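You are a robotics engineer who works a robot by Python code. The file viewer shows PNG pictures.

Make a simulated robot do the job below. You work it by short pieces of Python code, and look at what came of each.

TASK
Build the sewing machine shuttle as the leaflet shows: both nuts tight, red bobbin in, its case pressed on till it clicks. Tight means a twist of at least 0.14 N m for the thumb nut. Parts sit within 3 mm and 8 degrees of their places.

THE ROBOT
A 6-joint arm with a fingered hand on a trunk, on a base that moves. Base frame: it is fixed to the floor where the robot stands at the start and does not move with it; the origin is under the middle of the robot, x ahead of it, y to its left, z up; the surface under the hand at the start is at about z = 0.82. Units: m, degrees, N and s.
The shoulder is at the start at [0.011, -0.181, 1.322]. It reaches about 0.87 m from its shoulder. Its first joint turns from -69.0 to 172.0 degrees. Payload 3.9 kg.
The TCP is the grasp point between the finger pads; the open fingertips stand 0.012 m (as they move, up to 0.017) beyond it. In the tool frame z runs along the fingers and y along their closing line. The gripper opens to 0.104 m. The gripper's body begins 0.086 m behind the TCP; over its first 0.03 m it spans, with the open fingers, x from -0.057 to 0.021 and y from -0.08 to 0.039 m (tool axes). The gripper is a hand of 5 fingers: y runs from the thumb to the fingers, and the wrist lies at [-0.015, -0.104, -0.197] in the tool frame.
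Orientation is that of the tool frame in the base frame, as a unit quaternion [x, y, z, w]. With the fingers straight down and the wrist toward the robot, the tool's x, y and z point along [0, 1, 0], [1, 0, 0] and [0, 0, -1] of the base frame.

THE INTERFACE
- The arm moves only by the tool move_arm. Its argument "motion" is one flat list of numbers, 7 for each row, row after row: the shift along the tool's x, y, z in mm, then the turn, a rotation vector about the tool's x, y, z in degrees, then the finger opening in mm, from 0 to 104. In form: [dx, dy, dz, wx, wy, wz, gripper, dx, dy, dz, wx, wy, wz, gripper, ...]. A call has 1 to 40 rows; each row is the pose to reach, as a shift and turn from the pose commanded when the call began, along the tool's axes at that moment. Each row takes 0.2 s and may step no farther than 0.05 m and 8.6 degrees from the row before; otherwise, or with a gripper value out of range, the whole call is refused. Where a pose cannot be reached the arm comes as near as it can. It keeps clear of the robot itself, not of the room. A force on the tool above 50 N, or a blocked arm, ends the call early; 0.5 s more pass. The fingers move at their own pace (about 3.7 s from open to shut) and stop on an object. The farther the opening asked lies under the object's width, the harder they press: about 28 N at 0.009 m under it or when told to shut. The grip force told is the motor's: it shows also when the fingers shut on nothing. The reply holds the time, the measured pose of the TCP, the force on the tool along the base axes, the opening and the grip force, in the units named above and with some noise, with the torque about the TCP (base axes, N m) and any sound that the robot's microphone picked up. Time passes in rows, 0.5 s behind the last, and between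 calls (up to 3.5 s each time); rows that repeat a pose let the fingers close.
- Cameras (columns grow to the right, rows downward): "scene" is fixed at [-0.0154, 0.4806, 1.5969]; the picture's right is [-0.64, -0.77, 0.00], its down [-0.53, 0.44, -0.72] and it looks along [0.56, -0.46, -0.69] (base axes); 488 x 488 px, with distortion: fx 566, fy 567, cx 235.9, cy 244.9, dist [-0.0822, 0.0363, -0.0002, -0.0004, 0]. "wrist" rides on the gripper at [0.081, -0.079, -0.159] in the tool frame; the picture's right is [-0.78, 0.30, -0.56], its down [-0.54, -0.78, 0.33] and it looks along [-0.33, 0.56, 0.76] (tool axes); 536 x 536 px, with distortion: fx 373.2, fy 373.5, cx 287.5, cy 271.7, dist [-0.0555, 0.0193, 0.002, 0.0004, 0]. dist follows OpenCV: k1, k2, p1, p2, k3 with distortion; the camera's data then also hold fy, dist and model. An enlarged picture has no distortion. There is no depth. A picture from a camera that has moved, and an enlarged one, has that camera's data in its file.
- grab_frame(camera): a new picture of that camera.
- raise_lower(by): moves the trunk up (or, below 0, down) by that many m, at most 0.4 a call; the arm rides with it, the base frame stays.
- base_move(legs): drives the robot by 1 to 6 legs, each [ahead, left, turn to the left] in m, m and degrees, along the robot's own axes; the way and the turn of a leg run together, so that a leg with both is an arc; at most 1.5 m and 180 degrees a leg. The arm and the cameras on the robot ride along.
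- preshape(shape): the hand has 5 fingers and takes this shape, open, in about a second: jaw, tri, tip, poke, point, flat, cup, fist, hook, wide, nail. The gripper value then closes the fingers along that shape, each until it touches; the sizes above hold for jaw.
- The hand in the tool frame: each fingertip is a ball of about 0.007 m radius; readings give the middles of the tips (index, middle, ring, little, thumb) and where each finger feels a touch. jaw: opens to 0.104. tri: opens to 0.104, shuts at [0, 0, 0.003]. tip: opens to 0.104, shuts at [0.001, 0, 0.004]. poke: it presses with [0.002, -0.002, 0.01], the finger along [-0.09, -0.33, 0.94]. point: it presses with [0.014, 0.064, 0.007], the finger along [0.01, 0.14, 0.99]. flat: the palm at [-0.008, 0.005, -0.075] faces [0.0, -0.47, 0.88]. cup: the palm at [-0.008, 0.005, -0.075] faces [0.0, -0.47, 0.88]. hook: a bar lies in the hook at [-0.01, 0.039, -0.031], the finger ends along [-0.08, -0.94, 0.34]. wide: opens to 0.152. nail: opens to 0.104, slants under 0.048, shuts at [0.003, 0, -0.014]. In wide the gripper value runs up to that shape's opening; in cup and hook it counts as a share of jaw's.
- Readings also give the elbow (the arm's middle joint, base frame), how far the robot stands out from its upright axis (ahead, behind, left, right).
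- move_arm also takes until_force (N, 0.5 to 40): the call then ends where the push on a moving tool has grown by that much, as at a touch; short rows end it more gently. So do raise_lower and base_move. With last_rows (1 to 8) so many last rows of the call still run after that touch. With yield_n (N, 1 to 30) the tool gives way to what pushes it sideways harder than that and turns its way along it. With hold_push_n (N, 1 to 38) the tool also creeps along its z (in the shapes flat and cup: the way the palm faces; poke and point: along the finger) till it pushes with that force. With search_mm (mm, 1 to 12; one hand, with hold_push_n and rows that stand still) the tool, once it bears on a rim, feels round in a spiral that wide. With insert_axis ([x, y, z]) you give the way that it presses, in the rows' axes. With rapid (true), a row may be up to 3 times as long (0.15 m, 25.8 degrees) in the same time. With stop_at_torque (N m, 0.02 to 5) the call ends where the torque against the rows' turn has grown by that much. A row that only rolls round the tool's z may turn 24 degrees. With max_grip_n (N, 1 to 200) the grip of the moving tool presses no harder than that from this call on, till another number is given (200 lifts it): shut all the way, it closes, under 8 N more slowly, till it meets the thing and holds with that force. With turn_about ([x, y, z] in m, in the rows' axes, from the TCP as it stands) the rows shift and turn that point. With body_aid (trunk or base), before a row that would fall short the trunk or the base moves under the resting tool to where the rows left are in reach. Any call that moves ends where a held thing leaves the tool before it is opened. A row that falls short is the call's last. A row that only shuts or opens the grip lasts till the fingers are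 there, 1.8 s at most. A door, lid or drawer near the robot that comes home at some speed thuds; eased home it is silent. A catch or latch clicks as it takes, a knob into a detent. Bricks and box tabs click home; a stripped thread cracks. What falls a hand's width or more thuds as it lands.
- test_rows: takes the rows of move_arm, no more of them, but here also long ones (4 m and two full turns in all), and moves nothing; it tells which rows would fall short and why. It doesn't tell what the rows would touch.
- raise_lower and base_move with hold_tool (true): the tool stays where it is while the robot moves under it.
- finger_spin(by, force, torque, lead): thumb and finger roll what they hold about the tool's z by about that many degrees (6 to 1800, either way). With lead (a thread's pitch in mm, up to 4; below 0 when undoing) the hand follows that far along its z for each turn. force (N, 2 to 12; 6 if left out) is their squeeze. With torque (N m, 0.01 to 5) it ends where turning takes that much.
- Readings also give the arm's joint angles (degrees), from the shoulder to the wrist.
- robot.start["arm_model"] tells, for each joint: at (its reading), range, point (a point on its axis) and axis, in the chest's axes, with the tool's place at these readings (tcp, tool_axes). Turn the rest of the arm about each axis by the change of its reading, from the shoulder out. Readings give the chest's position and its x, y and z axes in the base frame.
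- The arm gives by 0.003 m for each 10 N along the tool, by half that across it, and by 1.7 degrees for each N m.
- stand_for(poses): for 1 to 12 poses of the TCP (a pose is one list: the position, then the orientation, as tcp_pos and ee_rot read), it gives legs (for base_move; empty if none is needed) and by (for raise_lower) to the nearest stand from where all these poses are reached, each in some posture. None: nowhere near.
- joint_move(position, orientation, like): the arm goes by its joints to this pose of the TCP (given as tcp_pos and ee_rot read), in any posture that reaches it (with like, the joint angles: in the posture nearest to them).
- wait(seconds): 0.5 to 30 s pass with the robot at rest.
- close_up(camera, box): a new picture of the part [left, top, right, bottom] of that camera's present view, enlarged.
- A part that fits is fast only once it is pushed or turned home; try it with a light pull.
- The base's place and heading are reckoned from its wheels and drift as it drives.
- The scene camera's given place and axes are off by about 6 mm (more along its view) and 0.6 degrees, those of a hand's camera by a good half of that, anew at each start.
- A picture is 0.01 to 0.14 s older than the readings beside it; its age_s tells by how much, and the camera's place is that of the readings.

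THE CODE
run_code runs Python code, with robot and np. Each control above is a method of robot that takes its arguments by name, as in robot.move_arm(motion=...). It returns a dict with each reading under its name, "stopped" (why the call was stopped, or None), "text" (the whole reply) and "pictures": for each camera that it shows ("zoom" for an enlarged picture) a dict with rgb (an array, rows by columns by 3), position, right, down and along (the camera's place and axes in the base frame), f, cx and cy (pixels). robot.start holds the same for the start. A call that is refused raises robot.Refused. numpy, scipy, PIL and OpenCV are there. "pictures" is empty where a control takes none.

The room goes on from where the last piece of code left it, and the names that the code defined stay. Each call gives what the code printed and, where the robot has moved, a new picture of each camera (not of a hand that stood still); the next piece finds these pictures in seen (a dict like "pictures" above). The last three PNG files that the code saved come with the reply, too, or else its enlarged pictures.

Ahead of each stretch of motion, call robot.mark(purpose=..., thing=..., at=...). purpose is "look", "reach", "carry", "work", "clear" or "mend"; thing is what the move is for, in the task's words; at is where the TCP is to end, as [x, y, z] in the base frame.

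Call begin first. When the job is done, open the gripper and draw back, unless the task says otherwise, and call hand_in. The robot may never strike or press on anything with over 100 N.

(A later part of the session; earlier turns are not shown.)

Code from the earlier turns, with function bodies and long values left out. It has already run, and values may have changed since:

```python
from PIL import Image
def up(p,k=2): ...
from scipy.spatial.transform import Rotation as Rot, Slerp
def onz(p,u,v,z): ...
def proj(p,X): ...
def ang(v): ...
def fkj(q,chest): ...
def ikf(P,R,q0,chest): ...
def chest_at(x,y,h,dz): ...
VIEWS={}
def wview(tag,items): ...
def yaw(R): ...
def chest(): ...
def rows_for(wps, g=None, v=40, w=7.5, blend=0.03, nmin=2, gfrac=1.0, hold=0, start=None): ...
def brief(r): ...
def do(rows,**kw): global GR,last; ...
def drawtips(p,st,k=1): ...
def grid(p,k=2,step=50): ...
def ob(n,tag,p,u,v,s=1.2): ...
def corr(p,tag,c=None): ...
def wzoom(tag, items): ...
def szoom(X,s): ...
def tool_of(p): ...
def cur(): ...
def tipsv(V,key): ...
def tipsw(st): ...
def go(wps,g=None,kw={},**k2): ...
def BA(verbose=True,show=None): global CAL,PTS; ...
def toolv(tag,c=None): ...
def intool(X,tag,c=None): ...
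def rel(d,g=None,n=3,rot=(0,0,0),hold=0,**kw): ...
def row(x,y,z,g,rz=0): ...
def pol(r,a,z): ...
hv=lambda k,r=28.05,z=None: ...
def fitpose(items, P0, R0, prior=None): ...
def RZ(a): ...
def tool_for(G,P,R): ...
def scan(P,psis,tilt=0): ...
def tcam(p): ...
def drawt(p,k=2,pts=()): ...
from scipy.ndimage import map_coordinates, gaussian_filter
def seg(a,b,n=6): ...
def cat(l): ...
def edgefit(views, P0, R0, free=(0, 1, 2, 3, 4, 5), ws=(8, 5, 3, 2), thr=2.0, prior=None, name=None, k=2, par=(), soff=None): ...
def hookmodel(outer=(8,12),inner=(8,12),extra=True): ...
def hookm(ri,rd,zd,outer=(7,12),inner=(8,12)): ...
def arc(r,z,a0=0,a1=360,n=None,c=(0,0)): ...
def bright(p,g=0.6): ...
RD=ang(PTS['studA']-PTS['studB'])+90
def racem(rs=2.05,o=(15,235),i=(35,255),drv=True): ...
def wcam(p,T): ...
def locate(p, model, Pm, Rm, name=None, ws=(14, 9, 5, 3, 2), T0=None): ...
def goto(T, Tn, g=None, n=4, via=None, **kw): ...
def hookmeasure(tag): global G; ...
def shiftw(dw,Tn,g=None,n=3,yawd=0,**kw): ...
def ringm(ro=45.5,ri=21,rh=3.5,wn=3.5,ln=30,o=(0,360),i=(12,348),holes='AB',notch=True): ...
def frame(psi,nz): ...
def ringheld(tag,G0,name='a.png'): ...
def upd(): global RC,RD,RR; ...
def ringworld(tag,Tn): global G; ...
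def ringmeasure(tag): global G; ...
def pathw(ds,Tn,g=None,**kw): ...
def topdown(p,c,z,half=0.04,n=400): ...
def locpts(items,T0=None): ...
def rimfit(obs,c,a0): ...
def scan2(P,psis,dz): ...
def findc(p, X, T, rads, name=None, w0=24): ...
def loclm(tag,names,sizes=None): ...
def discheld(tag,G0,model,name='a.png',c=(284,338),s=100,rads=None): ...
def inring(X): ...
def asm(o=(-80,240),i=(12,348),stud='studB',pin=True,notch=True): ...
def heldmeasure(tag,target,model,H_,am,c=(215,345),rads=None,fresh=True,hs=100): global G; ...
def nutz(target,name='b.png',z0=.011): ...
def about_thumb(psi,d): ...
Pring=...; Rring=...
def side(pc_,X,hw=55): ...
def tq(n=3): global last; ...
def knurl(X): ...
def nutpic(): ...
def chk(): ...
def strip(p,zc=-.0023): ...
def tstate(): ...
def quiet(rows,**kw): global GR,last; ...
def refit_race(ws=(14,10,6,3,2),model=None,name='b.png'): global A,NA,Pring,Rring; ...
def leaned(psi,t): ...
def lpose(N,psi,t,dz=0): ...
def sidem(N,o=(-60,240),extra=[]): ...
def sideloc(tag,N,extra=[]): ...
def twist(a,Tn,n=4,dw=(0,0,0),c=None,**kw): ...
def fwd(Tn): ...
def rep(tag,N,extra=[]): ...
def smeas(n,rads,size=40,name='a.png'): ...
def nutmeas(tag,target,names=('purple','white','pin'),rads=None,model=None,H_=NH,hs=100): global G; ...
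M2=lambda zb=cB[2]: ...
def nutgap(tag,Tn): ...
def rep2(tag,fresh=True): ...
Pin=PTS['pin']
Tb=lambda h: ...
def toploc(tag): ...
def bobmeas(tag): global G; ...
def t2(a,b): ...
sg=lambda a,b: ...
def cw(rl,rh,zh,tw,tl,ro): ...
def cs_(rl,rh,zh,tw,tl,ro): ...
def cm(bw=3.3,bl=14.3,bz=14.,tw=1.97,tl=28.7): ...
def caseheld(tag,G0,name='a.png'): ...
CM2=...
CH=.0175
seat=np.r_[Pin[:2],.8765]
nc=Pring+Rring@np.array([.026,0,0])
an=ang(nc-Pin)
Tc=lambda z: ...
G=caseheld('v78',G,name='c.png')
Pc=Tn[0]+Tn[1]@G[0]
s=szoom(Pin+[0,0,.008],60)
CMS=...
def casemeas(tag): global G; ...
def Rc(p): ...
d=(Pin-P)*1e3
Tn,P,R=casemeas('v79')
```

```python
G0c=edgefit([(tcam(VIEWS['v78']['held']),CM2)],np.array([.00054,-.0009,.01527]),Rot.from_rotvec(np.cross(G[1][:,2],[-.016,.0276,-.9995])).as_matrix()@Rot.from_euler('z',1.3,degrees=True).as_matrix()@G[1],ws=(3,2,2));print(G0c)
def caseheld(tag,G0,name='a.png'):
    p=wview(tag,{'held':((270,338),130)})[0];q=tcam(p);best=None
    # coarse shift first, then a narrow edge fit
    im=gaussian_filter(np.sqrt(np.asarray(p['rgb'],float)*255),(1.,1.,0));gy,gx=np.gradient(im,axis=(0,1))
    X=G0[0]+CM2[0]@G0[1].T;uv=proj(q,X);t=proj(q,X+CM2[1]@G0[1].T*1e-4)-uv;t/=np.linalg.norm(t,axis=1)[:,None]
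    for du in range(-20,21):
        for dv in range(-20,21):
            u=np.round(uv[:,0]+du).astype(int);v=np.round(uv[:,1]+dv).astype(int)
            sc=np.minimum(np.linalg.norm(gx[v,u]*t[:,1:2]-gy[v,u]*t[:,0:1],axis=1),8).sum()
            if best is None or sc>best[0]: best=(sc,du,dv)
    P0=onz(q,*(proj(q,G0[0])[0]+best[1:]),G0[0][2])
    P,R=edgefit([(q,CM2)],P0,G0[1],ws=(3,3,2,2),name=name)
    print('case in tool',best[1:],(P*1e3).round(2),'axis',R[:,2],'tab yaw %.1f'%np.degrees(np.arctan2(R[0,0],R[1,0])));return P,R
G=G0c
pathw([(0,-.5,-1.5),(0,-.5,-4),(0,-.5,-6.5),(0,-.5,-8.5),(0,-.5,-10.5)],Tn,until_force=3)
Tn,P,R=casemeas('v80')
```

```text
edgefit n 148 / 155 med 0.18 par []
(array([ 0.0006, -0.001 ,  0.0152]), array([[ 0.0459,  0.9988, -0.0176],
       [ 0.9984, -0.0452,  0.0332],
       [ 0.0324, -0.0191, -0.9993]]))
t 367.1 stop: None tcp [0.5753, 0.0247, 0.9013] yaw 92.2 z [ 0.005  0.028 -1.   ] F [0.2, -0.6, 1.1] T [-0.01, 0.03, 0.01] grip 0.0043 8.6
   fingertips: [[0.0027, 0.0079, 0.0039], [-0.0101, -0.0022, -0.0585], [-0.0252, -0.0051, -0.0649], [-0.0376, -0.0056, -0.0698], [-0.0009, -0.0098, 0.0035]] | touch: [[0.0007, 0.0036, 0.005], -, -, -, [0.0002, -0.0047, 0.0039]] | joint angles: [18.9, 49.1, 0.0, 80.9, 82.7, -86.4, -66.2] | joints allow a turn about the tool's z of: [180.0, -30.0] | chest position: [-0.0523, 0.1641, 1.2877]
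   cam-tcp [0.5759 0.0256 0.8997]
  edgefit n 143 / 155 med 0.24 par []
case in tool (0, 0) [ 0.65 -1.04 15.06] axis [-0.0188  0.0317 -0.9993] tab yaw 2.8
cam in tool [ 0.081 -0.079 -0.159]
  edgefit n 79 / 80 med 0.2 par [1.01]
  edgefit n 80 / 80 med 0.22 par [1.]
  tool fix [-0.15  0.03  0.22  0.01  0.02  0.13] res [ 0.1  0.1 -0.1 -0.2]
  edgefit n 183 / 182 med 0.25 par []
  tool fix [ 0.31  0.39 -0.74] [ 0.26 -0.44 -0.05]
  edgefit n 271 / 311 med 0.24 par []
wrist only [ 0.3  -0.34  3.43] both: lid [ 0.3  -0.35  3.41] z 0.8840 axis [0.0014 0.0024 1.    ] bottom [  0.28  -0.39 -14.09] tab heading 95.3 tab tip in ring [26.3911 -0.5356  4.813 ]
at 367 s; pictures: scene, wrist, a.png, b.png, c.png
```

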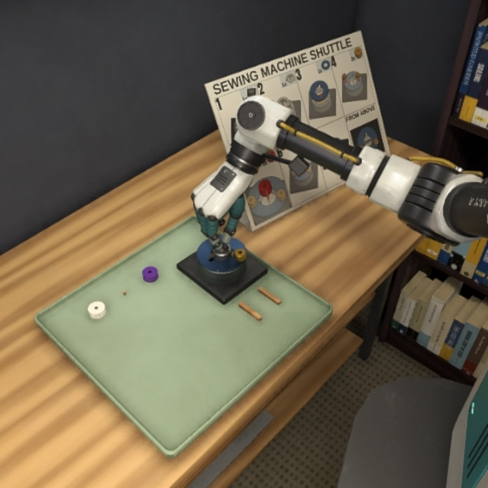

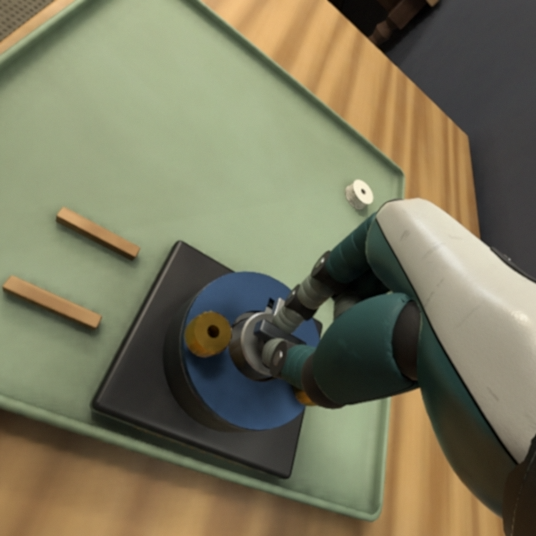

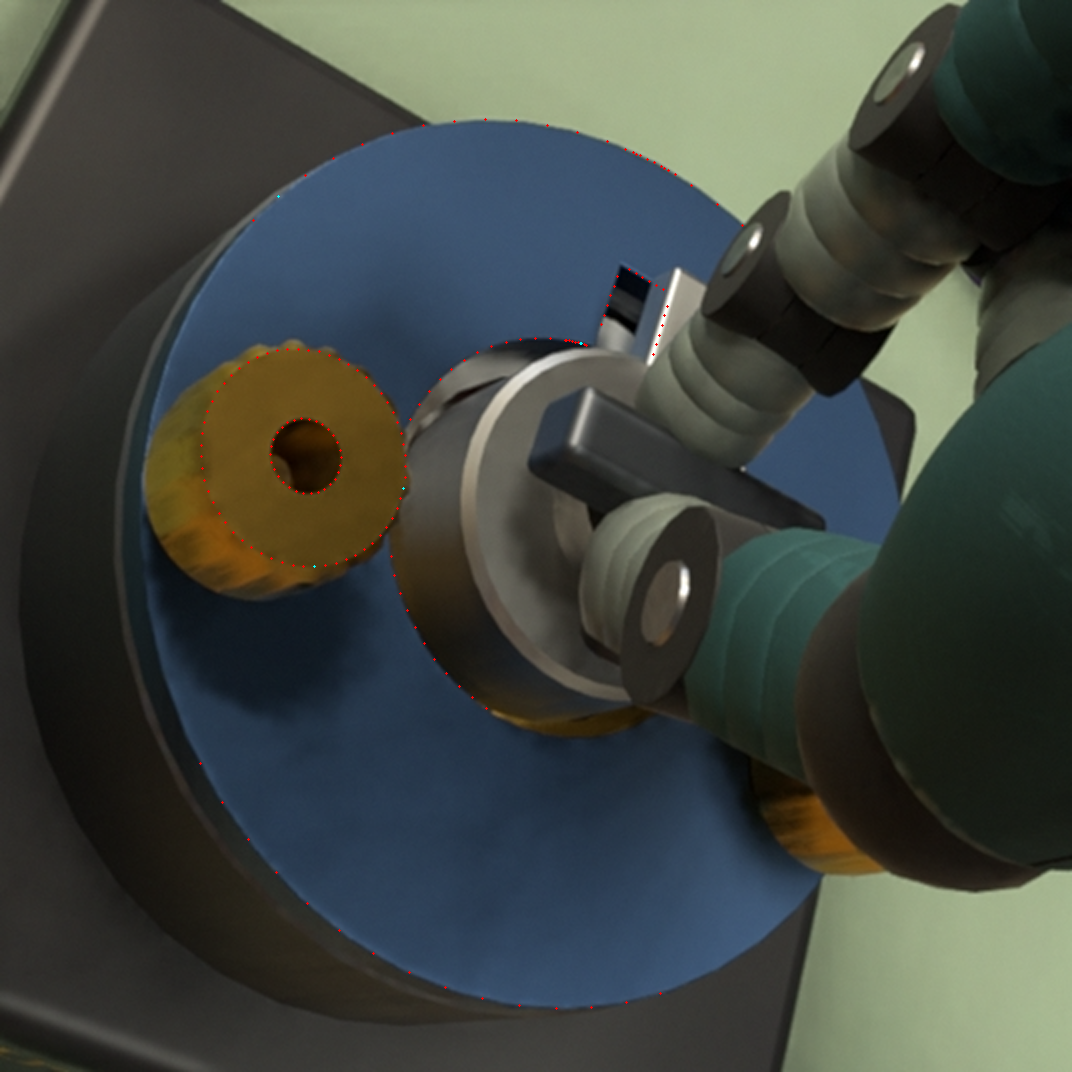

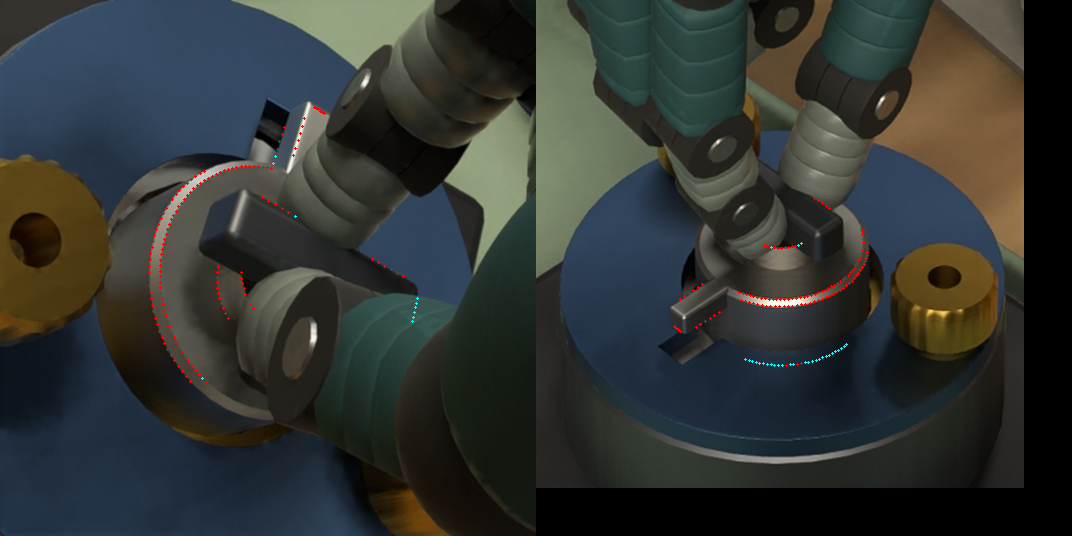

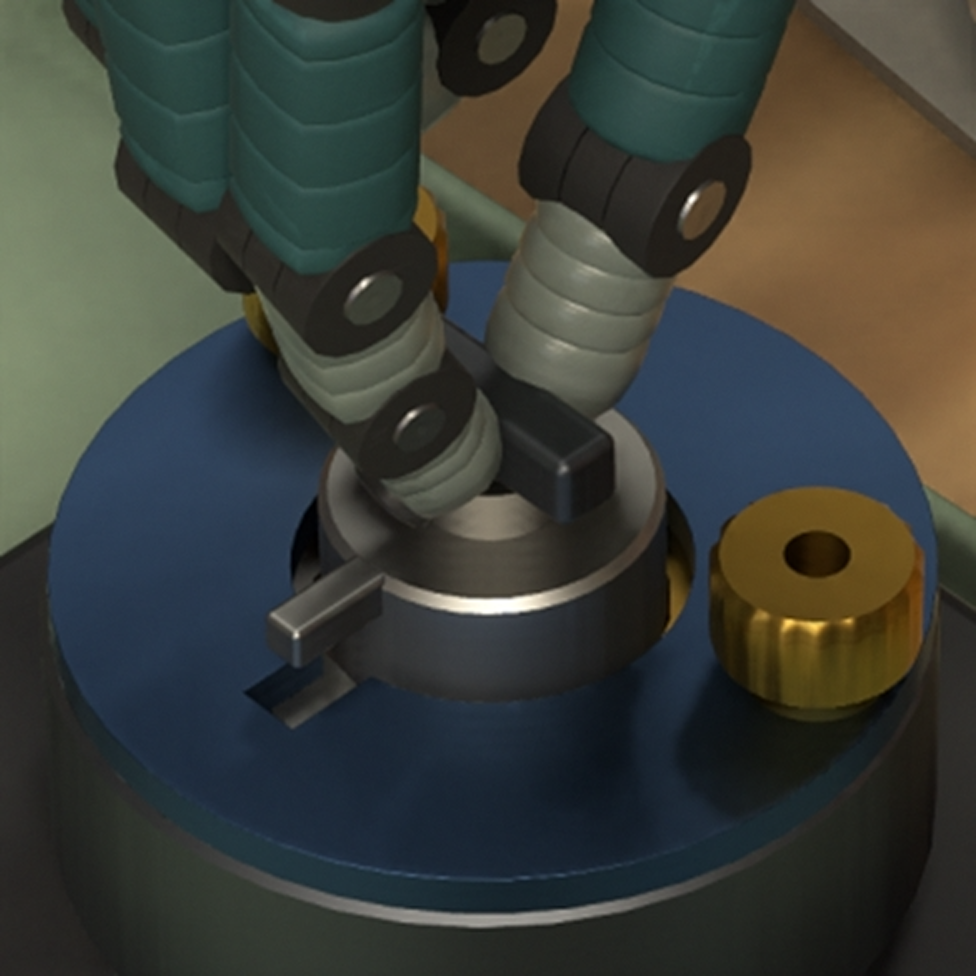

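```python
robot.mark(purpose='work',thing='bobbin case',at=[float(x) for x in seat+[0,0,.015]])
CMS=cat([arc(16.61,0,15,150,n=50),arc(17.64,-1,15,130,n=40),arc(8.06,6.03,20,80),sg((18,-2.3,-.2),(27.3,-2.3,-.2)),sg((-3.57,5,14),(-3.57,13,14))])
pathw([(-.2,.3,-z) for z in(1.5,3,4.5,6,7.5,9)],Tn,until_force=4)
Tn,P,R=casemeas('v81')
```

```text
t 368.7 stop: None tcp [0.5758, 0.0267, 0.8941] yaw 92.2 z [ 0.005  0.03  -1.   ] F [0.8, -0.5, 1.3] T [-0.04, -0.01, 0.02] grip 0.0043 7.8
   fingertips: [[0.0027, 0.0079, 0.0039], [-0.0101, -0.0022, -0.0585], [-0.0252, -0.0051, -0.0649], [-0.0376, -0.0056, -0.0698], [-0.0009, -0.0098, 0.0035]] | touch: [[0.0009, 0.0039, 0.0053], -, -, -, [0.0002, -0.0049, 0.0037]] | joint angles: [18.6, 48.4, 0.0, 80.6, 82.0, -86.0, -66.8] | joints allow a turn about the tool's z of: [180.0, -30.0] | chest position: [-0.0525, 0.164, 1.2878]
   cam-tcp [0.5751 0.0276 0.8928]
  edgefit n 145 / 155 med 0.25 par []
case in tool (1, 1) [ 0.59 -1.3  14.64] axis [-0.0127  0.0382 -0.9992] tab yaw 3.4
cam in tool [ 0.081 -0.079 -0.159]
  edgefit n 79 / 80 med 0.23 par [1.01]
  edgefit n 80 / 80 med 0.24 par [1.]
  tool fix [-0.64 -0.66  0.26  0.04  0.01  0.13] res [ 0.   0.1 -0.1 -0.2]
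  edgefit n 183 / 182 med 0.24 par []
  tool fix [ 0.42  0.48 -0.84] [ 0.27 -0.46 -0.07]
  edgefit n 257 / 269 med 0.27 par []
wrist only [-0.73  0.76 -3.07] both: lid [-0.55  1.02 -3.65] z 0.8770 axis [-0.0073  0.0132  0.9999] bottom [ -0.42   0.79 -21.15] tab heading 95.5 tab tip in ring [27.7691  0.2465 -2.5567]
at 369 s; pictures: scene, wrist, a.png, b.png, c.png
```

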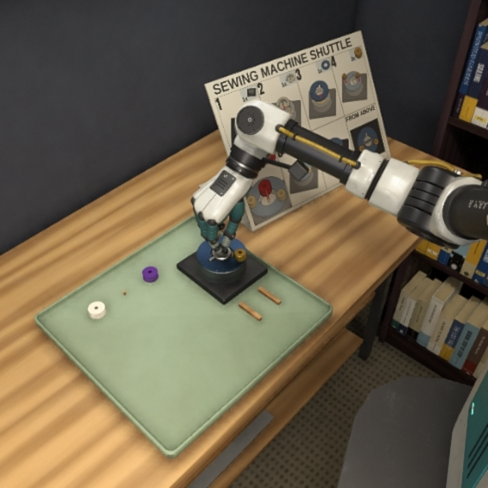

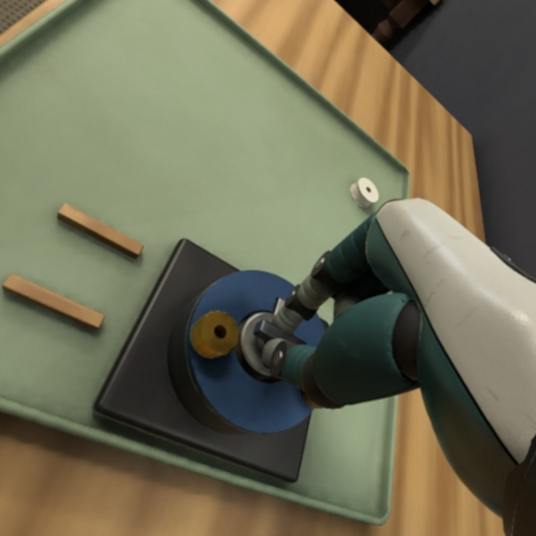

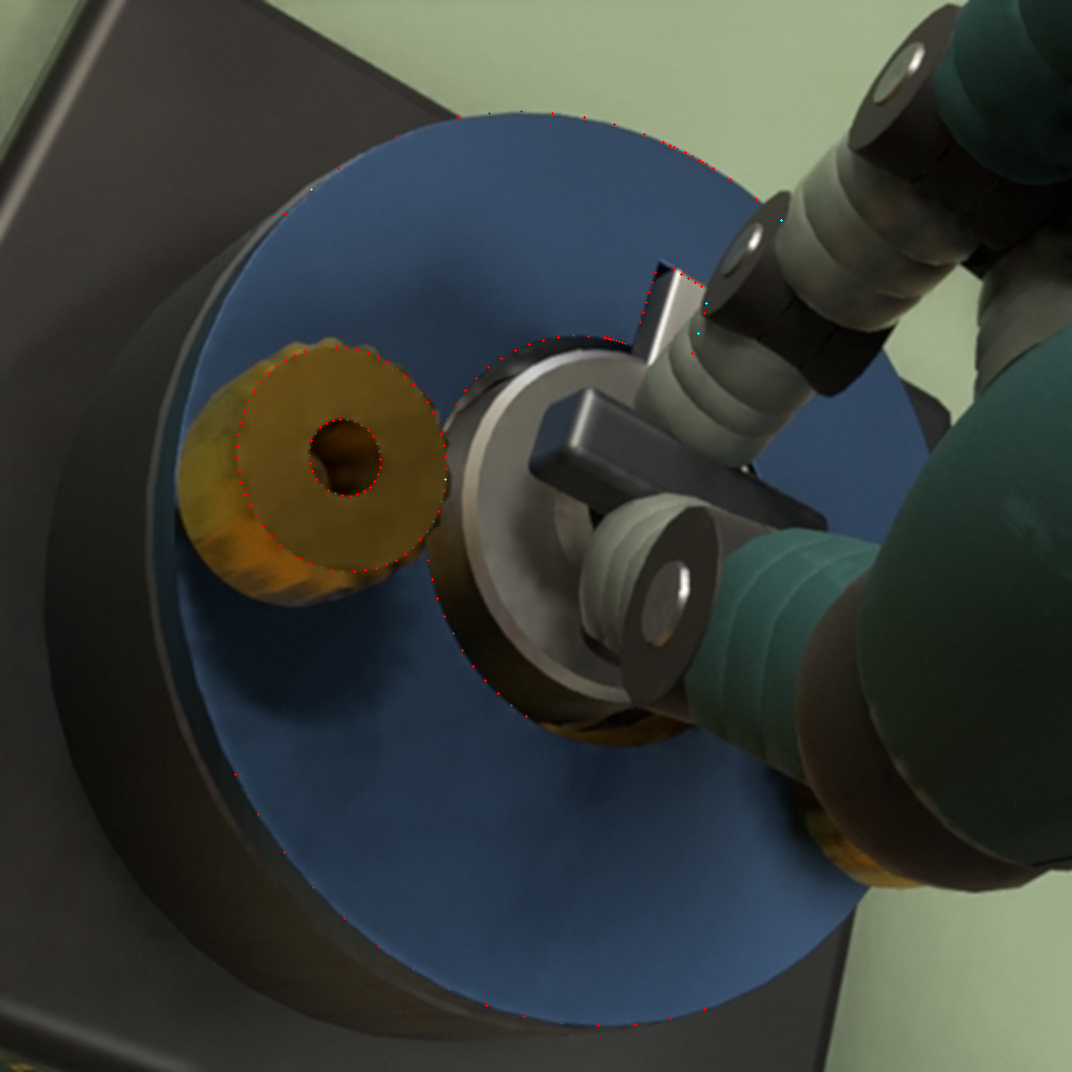

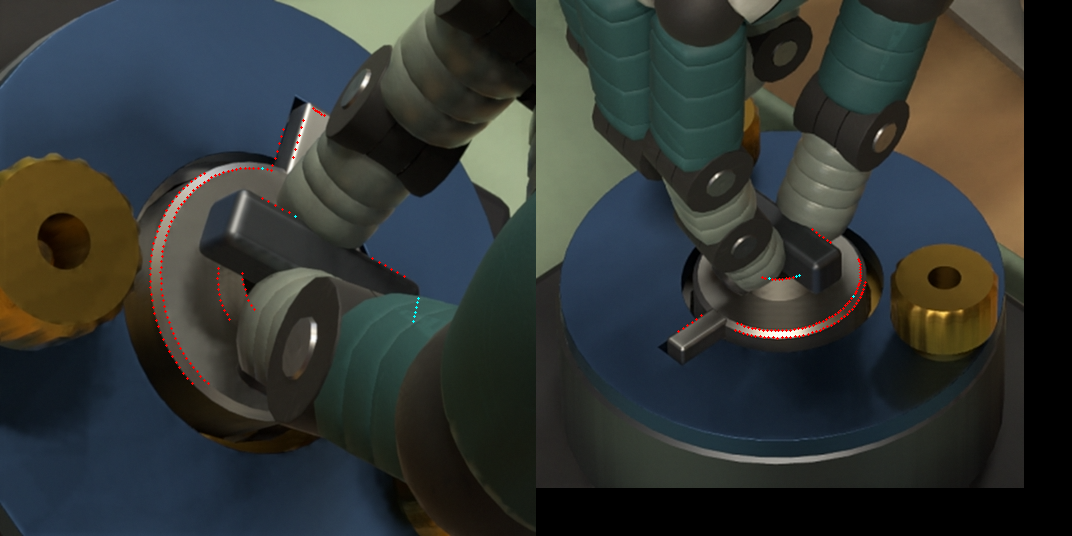

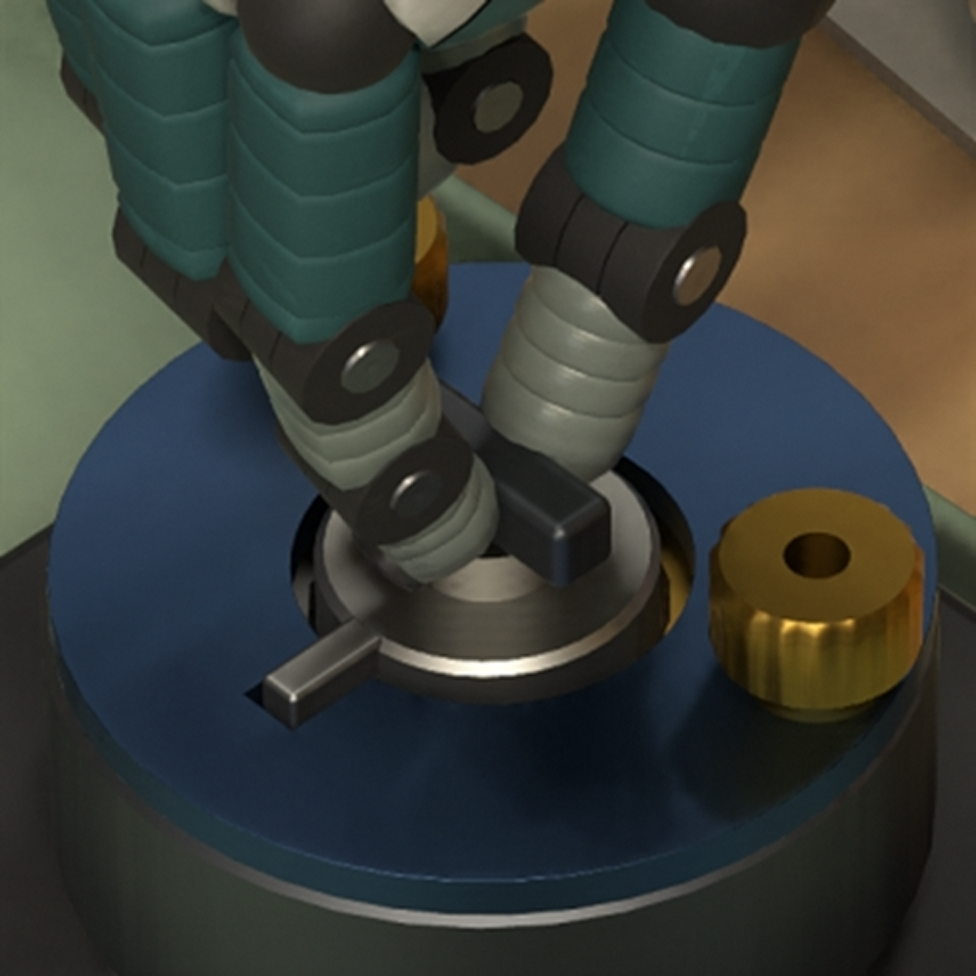

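```python
pathw([(.2,-.3,-z) for z in(1,2,3,4,5,6)],Tn,until_force=13,max_grip_n=11)
Tn,P,R=casemeas('v82')
```

```text
t 370.2 stop: None tcp [0.5746, 0.0266, 0.8922] yaw 92.2 z [ 0.007  0.032 -0.999] F [-2.0, -1.7, 9.8] T [0.05, 0.0, 0.02] grip 0.0027 11.0
   fingertips: [[0.0027, 0.0079, 0.0039], [-0.0101, -0.0022, -0.0585], [-0.0252, -0.0051, -0.0649], [-0.0376, -0.0056, -0.0698], [-0.0005, -0.0092, 0.0029]] | touch: [[0.0014, 0.0055, 0.006], -, -, -, [0.0013, -0.0053, 0.0041]] | joint angles: [19.0, 48.1, 0.0, 79.7, 81.7, -86.1, -67.5] | joints allow a turn about the tool's z of: [180.0, -40.0] | chest position: [-0.0531, 0.1627, 1.2857] | heard: snap
   cam-tcp [0.575  0.0276 0.8912]
  edgefit n 146 / 155 med 0.24 par []
case in tool (0, -2) [ 0.77 -0.93 14.71] axis [-0.0116  0.0274 -0.9996] tab yaw 3.0
cam in tool [ 0.081 -0.079 -0.159]
  edgefit n 79 / 80 med 0.2 par [1.01]
  edgefit n 80 / 80 med 0.25 par [1.]
  tool fix [-0.06 -1.07  0.61  0.07 -0.    0.1 ] res [-0.   0.1  0.  -0.2]
  edgefit n 183 / 182 med 0.23 par []
  tool fix [ 0.48  0.65 -1.02] [ 0.23 -0.64 -0.01]
  edgefit n 255 / 269 med 0.26 par []
wrist only [-0.35  0.96 -4.56] both: lid [-0.34  0.95 -4.81] z 0.8758 axis [0.0008 0.0072 1.    ] bottom [ -0.36   0.83 -22.31] tab heading 95.8 tab tip in ring [27.7211  0.2002 -3.534 ]
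at 370 s; pictures: scene, wrist, a.png, b.png, c.png
```

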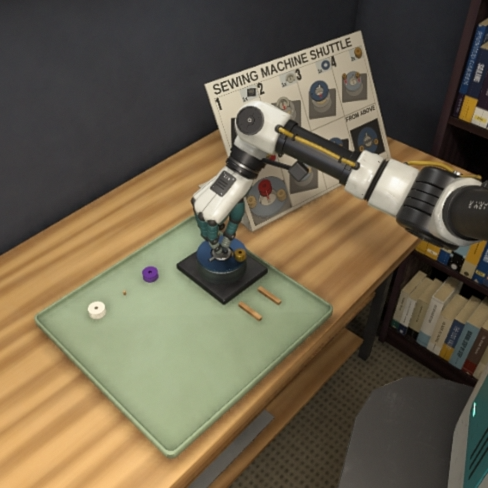

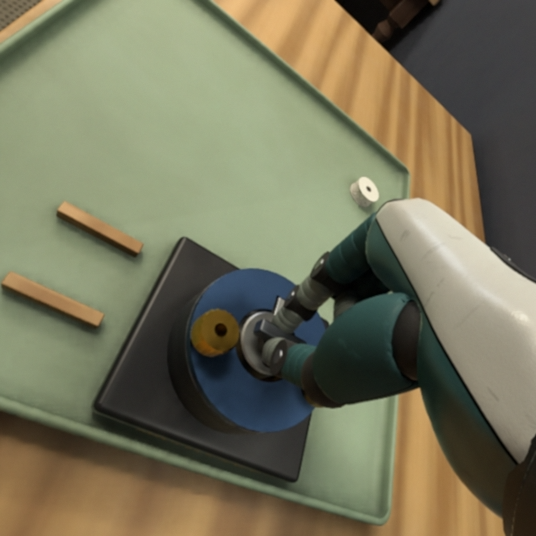

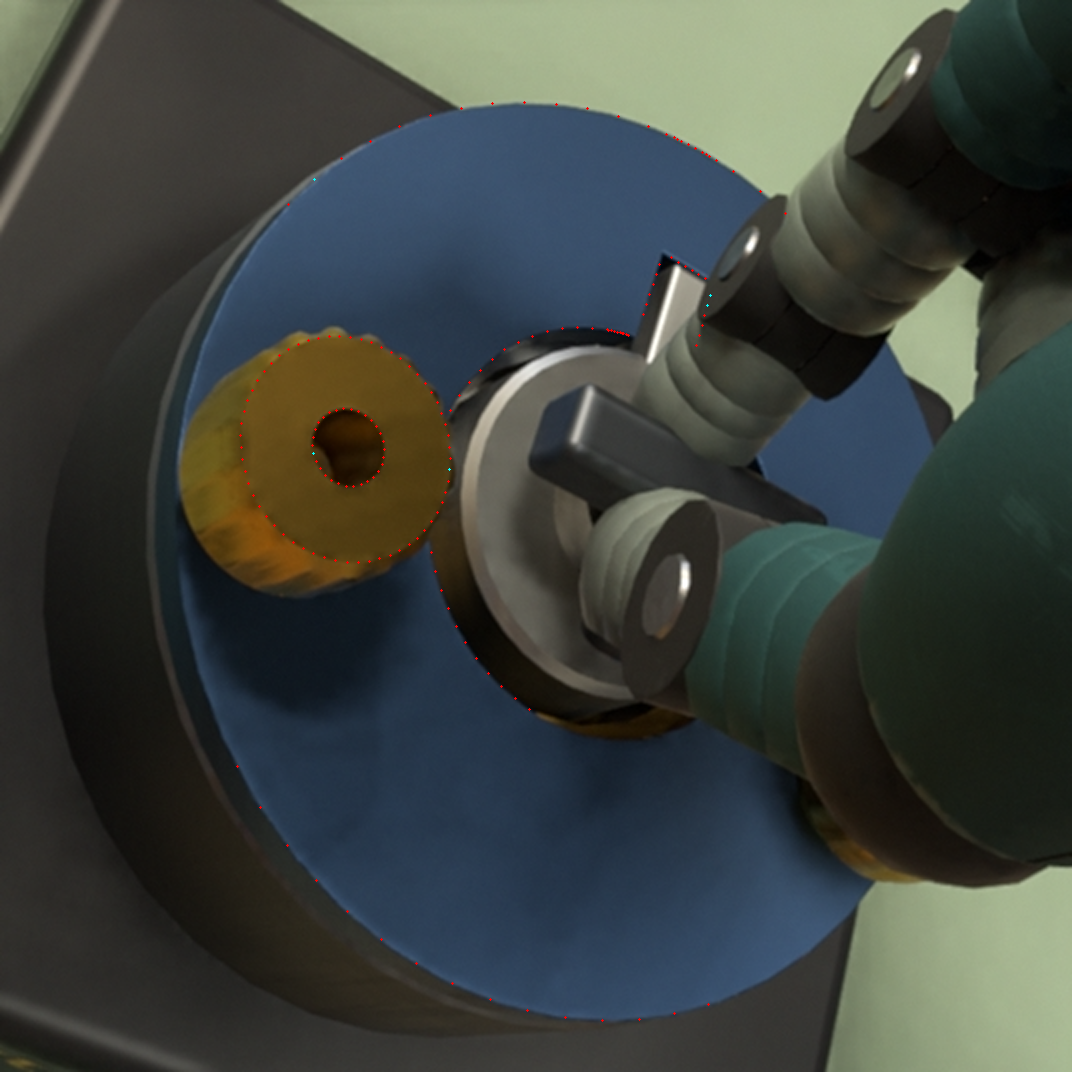

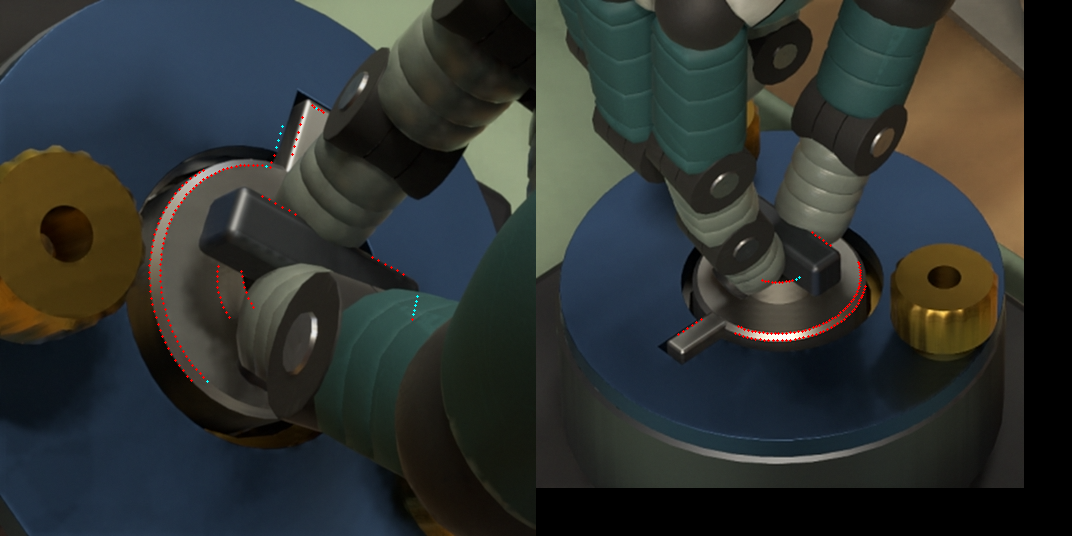

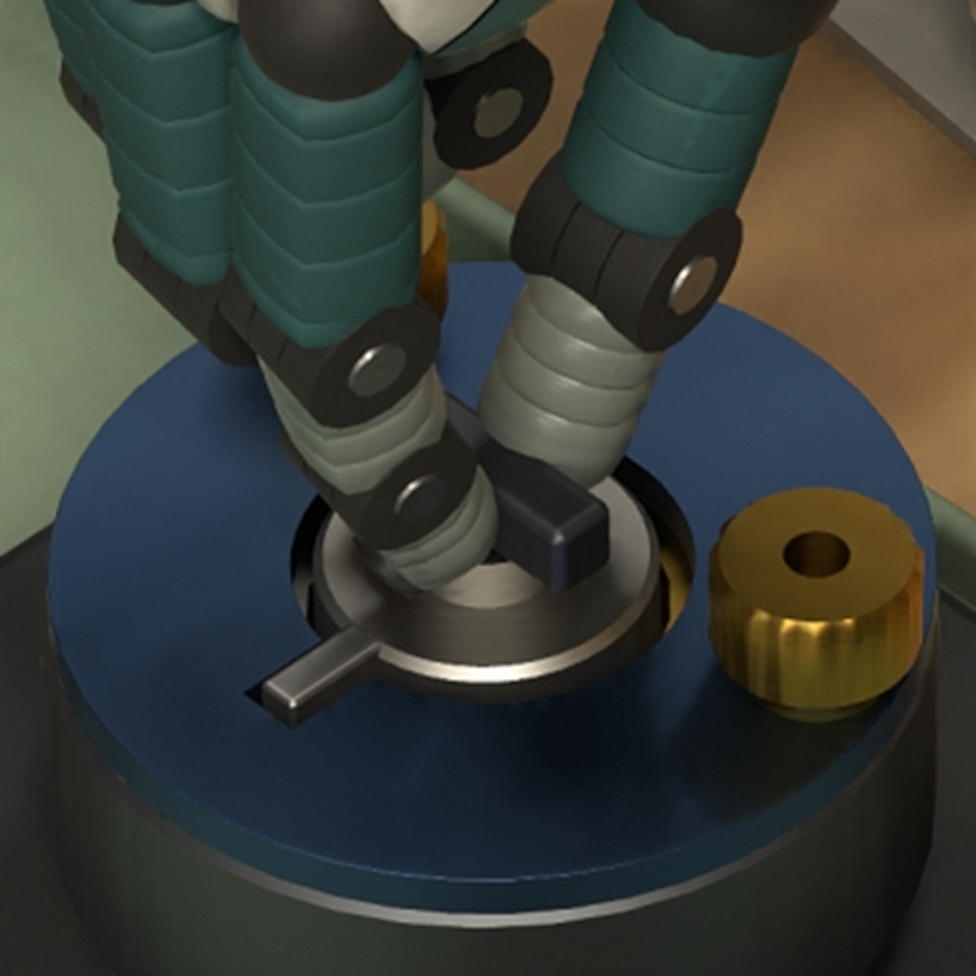

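```python
pathw([(0,0,z) for z in(2,4,5.2,6,6,6)],Tn,max_grip_n=6)
Tn,P,R=casemeas('v83')
```

```text
t 371.5 stop: None tcp [0.5738, 0.0272, 0.8936] yaw 92.3 z [ 0.005  0.032 -0.999] F [-0.3, -0.1, 4.7] T [0.0, 0.05, 0.0] grip 0.002 6.2
   mean force: [-0.39, 0.15, 3.55] | fingertips: [[0.0008, 0.01, 0.0042], [-0.0101, -0.0022, -0.0585], [-0.0252, -0.0051, -0.0649], [-0.0376, -0.0056, -0.0698], [-0.0005, -0.0092, 0.0029]] | touch: [[0.0004, 0.0053, 0.0054], -, -, -, [0.0003, -0.0031, 0.0036]] | joint angles: [18.6, 48.4, 0.0, 80.2, 82.1, -86.0, -67.2] | joints allow a turn about the tool's z of: [180.0, -30.0] | chest position: [-0.0533, 0.1632, 1.2868]
   cam-tcp [0.5742 0.0266 0.8908]
  edgefit n 144 / 155 med 0.25 par []
case in tool (4, 1) [-0.02 -0.53 15.23] axis [-0.0106  0.0267 -0.9996] tab yaw 2.9
cam in tool [ 0.081 -0.079 -0.159]
  edgefit n 77 / 80 med 0.2 par [1.]
  edgefit n 80 / 80 med 0.24 par [1.]
  tool fix [ 0.16 -0.35  1.23  0.08 -0.01  0.1 ] res [ 0.   0.1  0.  -0.2]
  edgefit n 178 / 182 med 0.23 par []
  tool fix [ 0.4   0.45 -0.75] [ 0.23 -0.45 -0.06]
  edgefit n 254 / 269 med 0.26 par []
wrist only [-0.33  0.97 -4.62] both: lid [-0.34  0.95 -4.83] z 0.8758 axis [0.0031 0.0055 1.    ] bottom [ -0.39   0.85 -22.33] tab heading 95.8 tab tip in ring [27.7248  0.2259 -3.5001]
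at 372 s; pictures: scene, wrist, a.png, b.png, c.png
```

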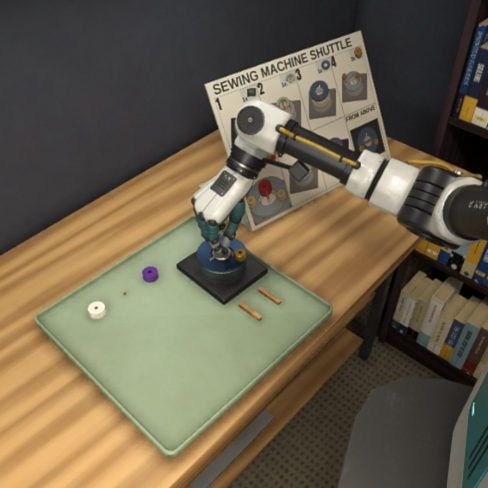

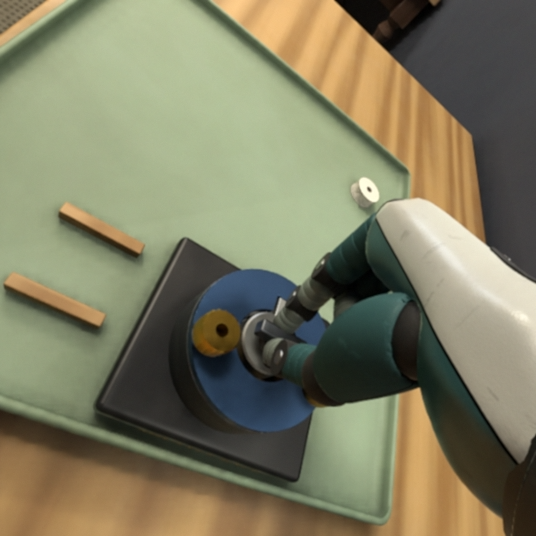

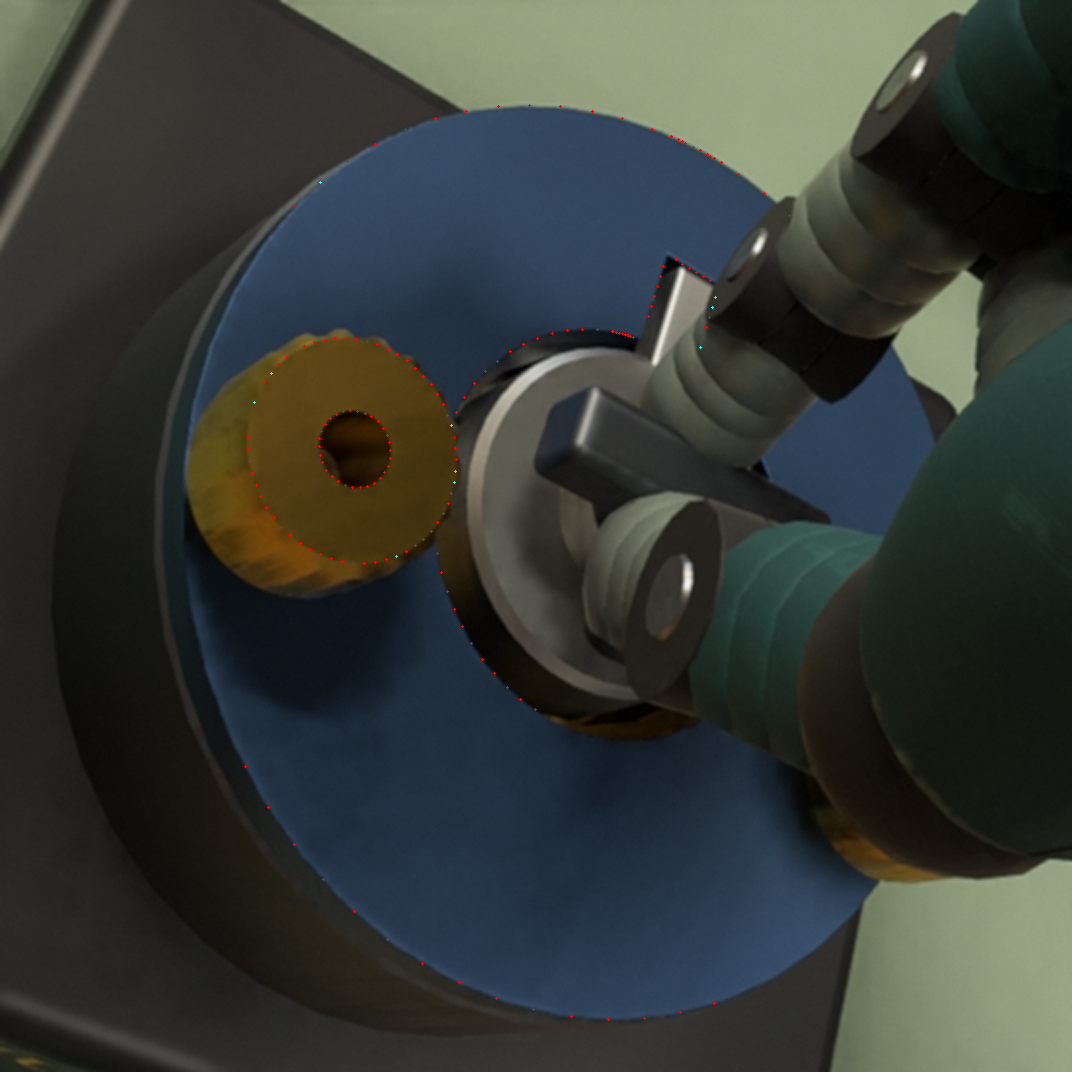

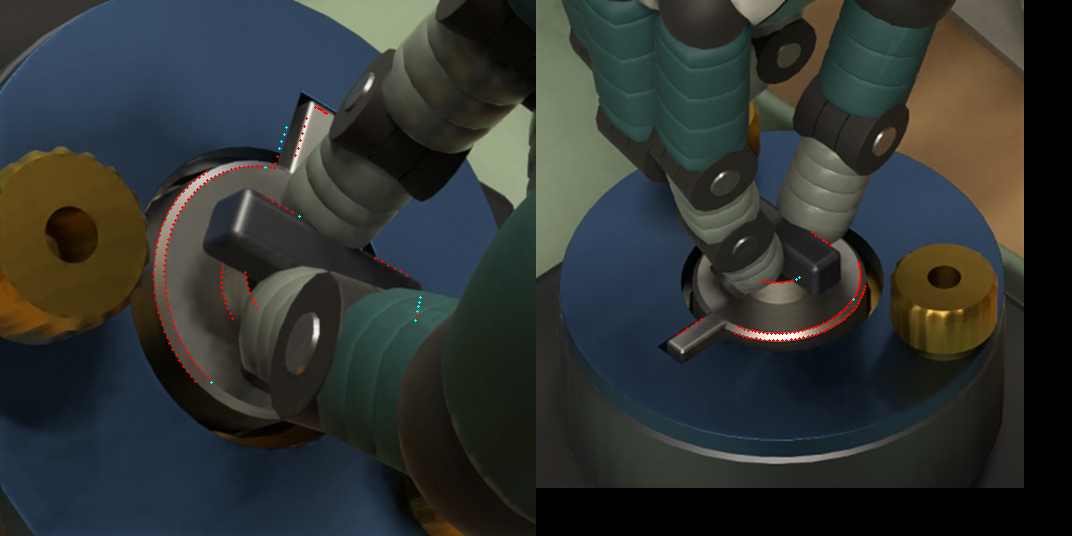

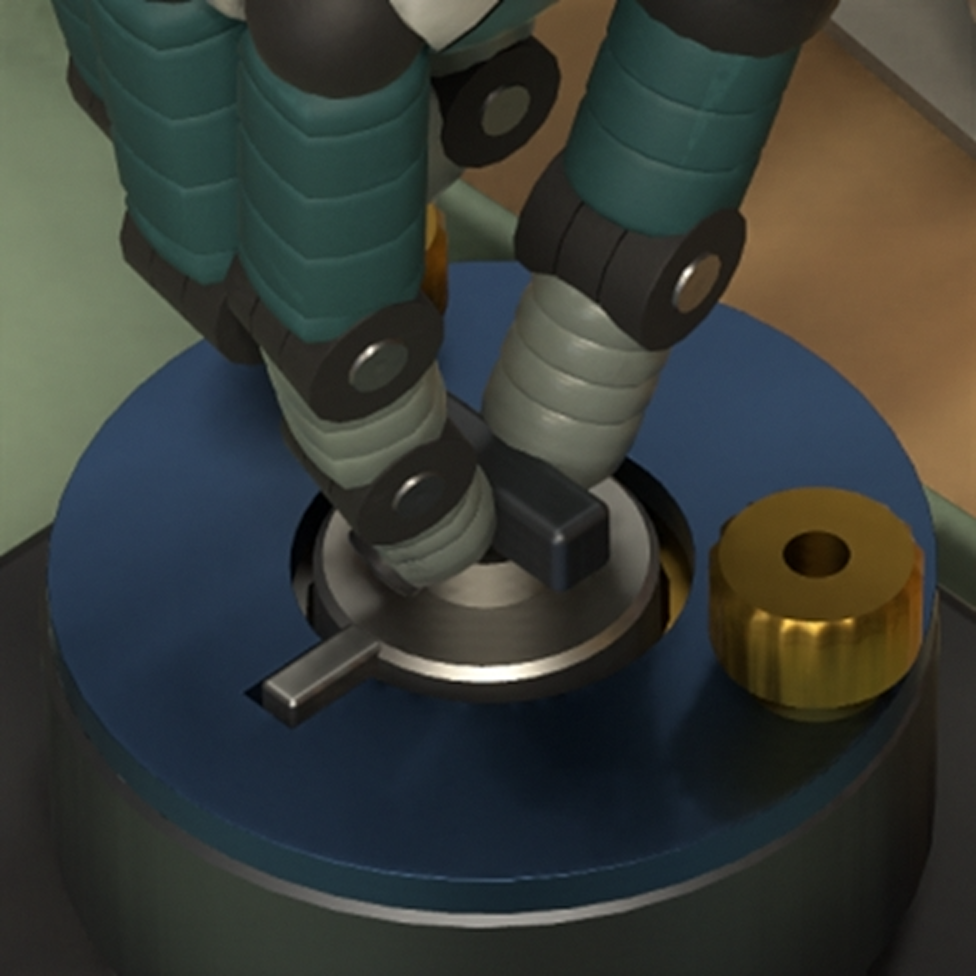

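```python
pathw([(0,0,z) for z in(1.2,2.4,3.3,4,4,4)],Tn,until_force=6)
Tn,P,R=casemeas('v84')
```

```text
t 372.9 stop: None tcp [0.5753, 0.0257, 0.8955] yaw 92.2 z [ 0.005  0.03  -1.   ] F [0.9, -0.8, -2.9] T [-0.03, 0.01, 0.0] grip 0.0021 6.3
   mean force: [0.09, -0.21, -3.17] | fingertips: [[0.0008, 0.01, 0.0042], [-0.0101, -0.0022, -0.0585], [-0.0252, -0.0051, -0.0649], [-0.0376, -0.0056, -0.0698], [0.0004, -0.0102, 0.0031]] | touch: [[0.0007, 0.0038, 0.0037], -, -, -, [0.0005, -0.0037, 0.0038]] | joint angles: [18.4, 48.7, 0.0, 80.8, 82.3, -85.9, -66.6] | joints allow a turn about the tool's z of: [180.0, -30.0] | chest position: [-0.0517, 0.1624, 1.2865]
   cam-tcp [0.5745 0.0281 0.8931]
  edgefit n 147 / 155 med 0.25 par []
case in tool (-2, 3) [-0.59 -0.2  16.92] axis [ 0.0075  0.0161 -0.9998] tab yaw 3.3
cam in tool [ 0.081 -0.079 -0.159]
  edgefit n 79 / 80 med 0.19 par [1.01]
  edgefit n 80 / 80 med 0.24 par [1.]
  tool fix [-0.02 -1.59  0.31  0.06  0.01  0.18] res [ 0.   0.1 -0.1 -0.3]
  edgefit n 183 / 182 med 0.25 par []
  tool fix [ 0.29  0.3  -0.5 ] [ 0.15 -0.46 -0.07]
  edgefit n 247 / 269 med 0.26 par []
wrist only [ 0.25  1.35 -4.57] both: lid [-0.08  1.03 -4.04] z 0.8766 axis [-0.005  -0.0126  0.9999] bottom [  0.01   1.25 -21.54] tab heading 96.3 tab tip in ring [27.8613  0.1572 -2.2505]
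at 373 s; pictures: scene, wrist, a.png, b.png, c.png
```

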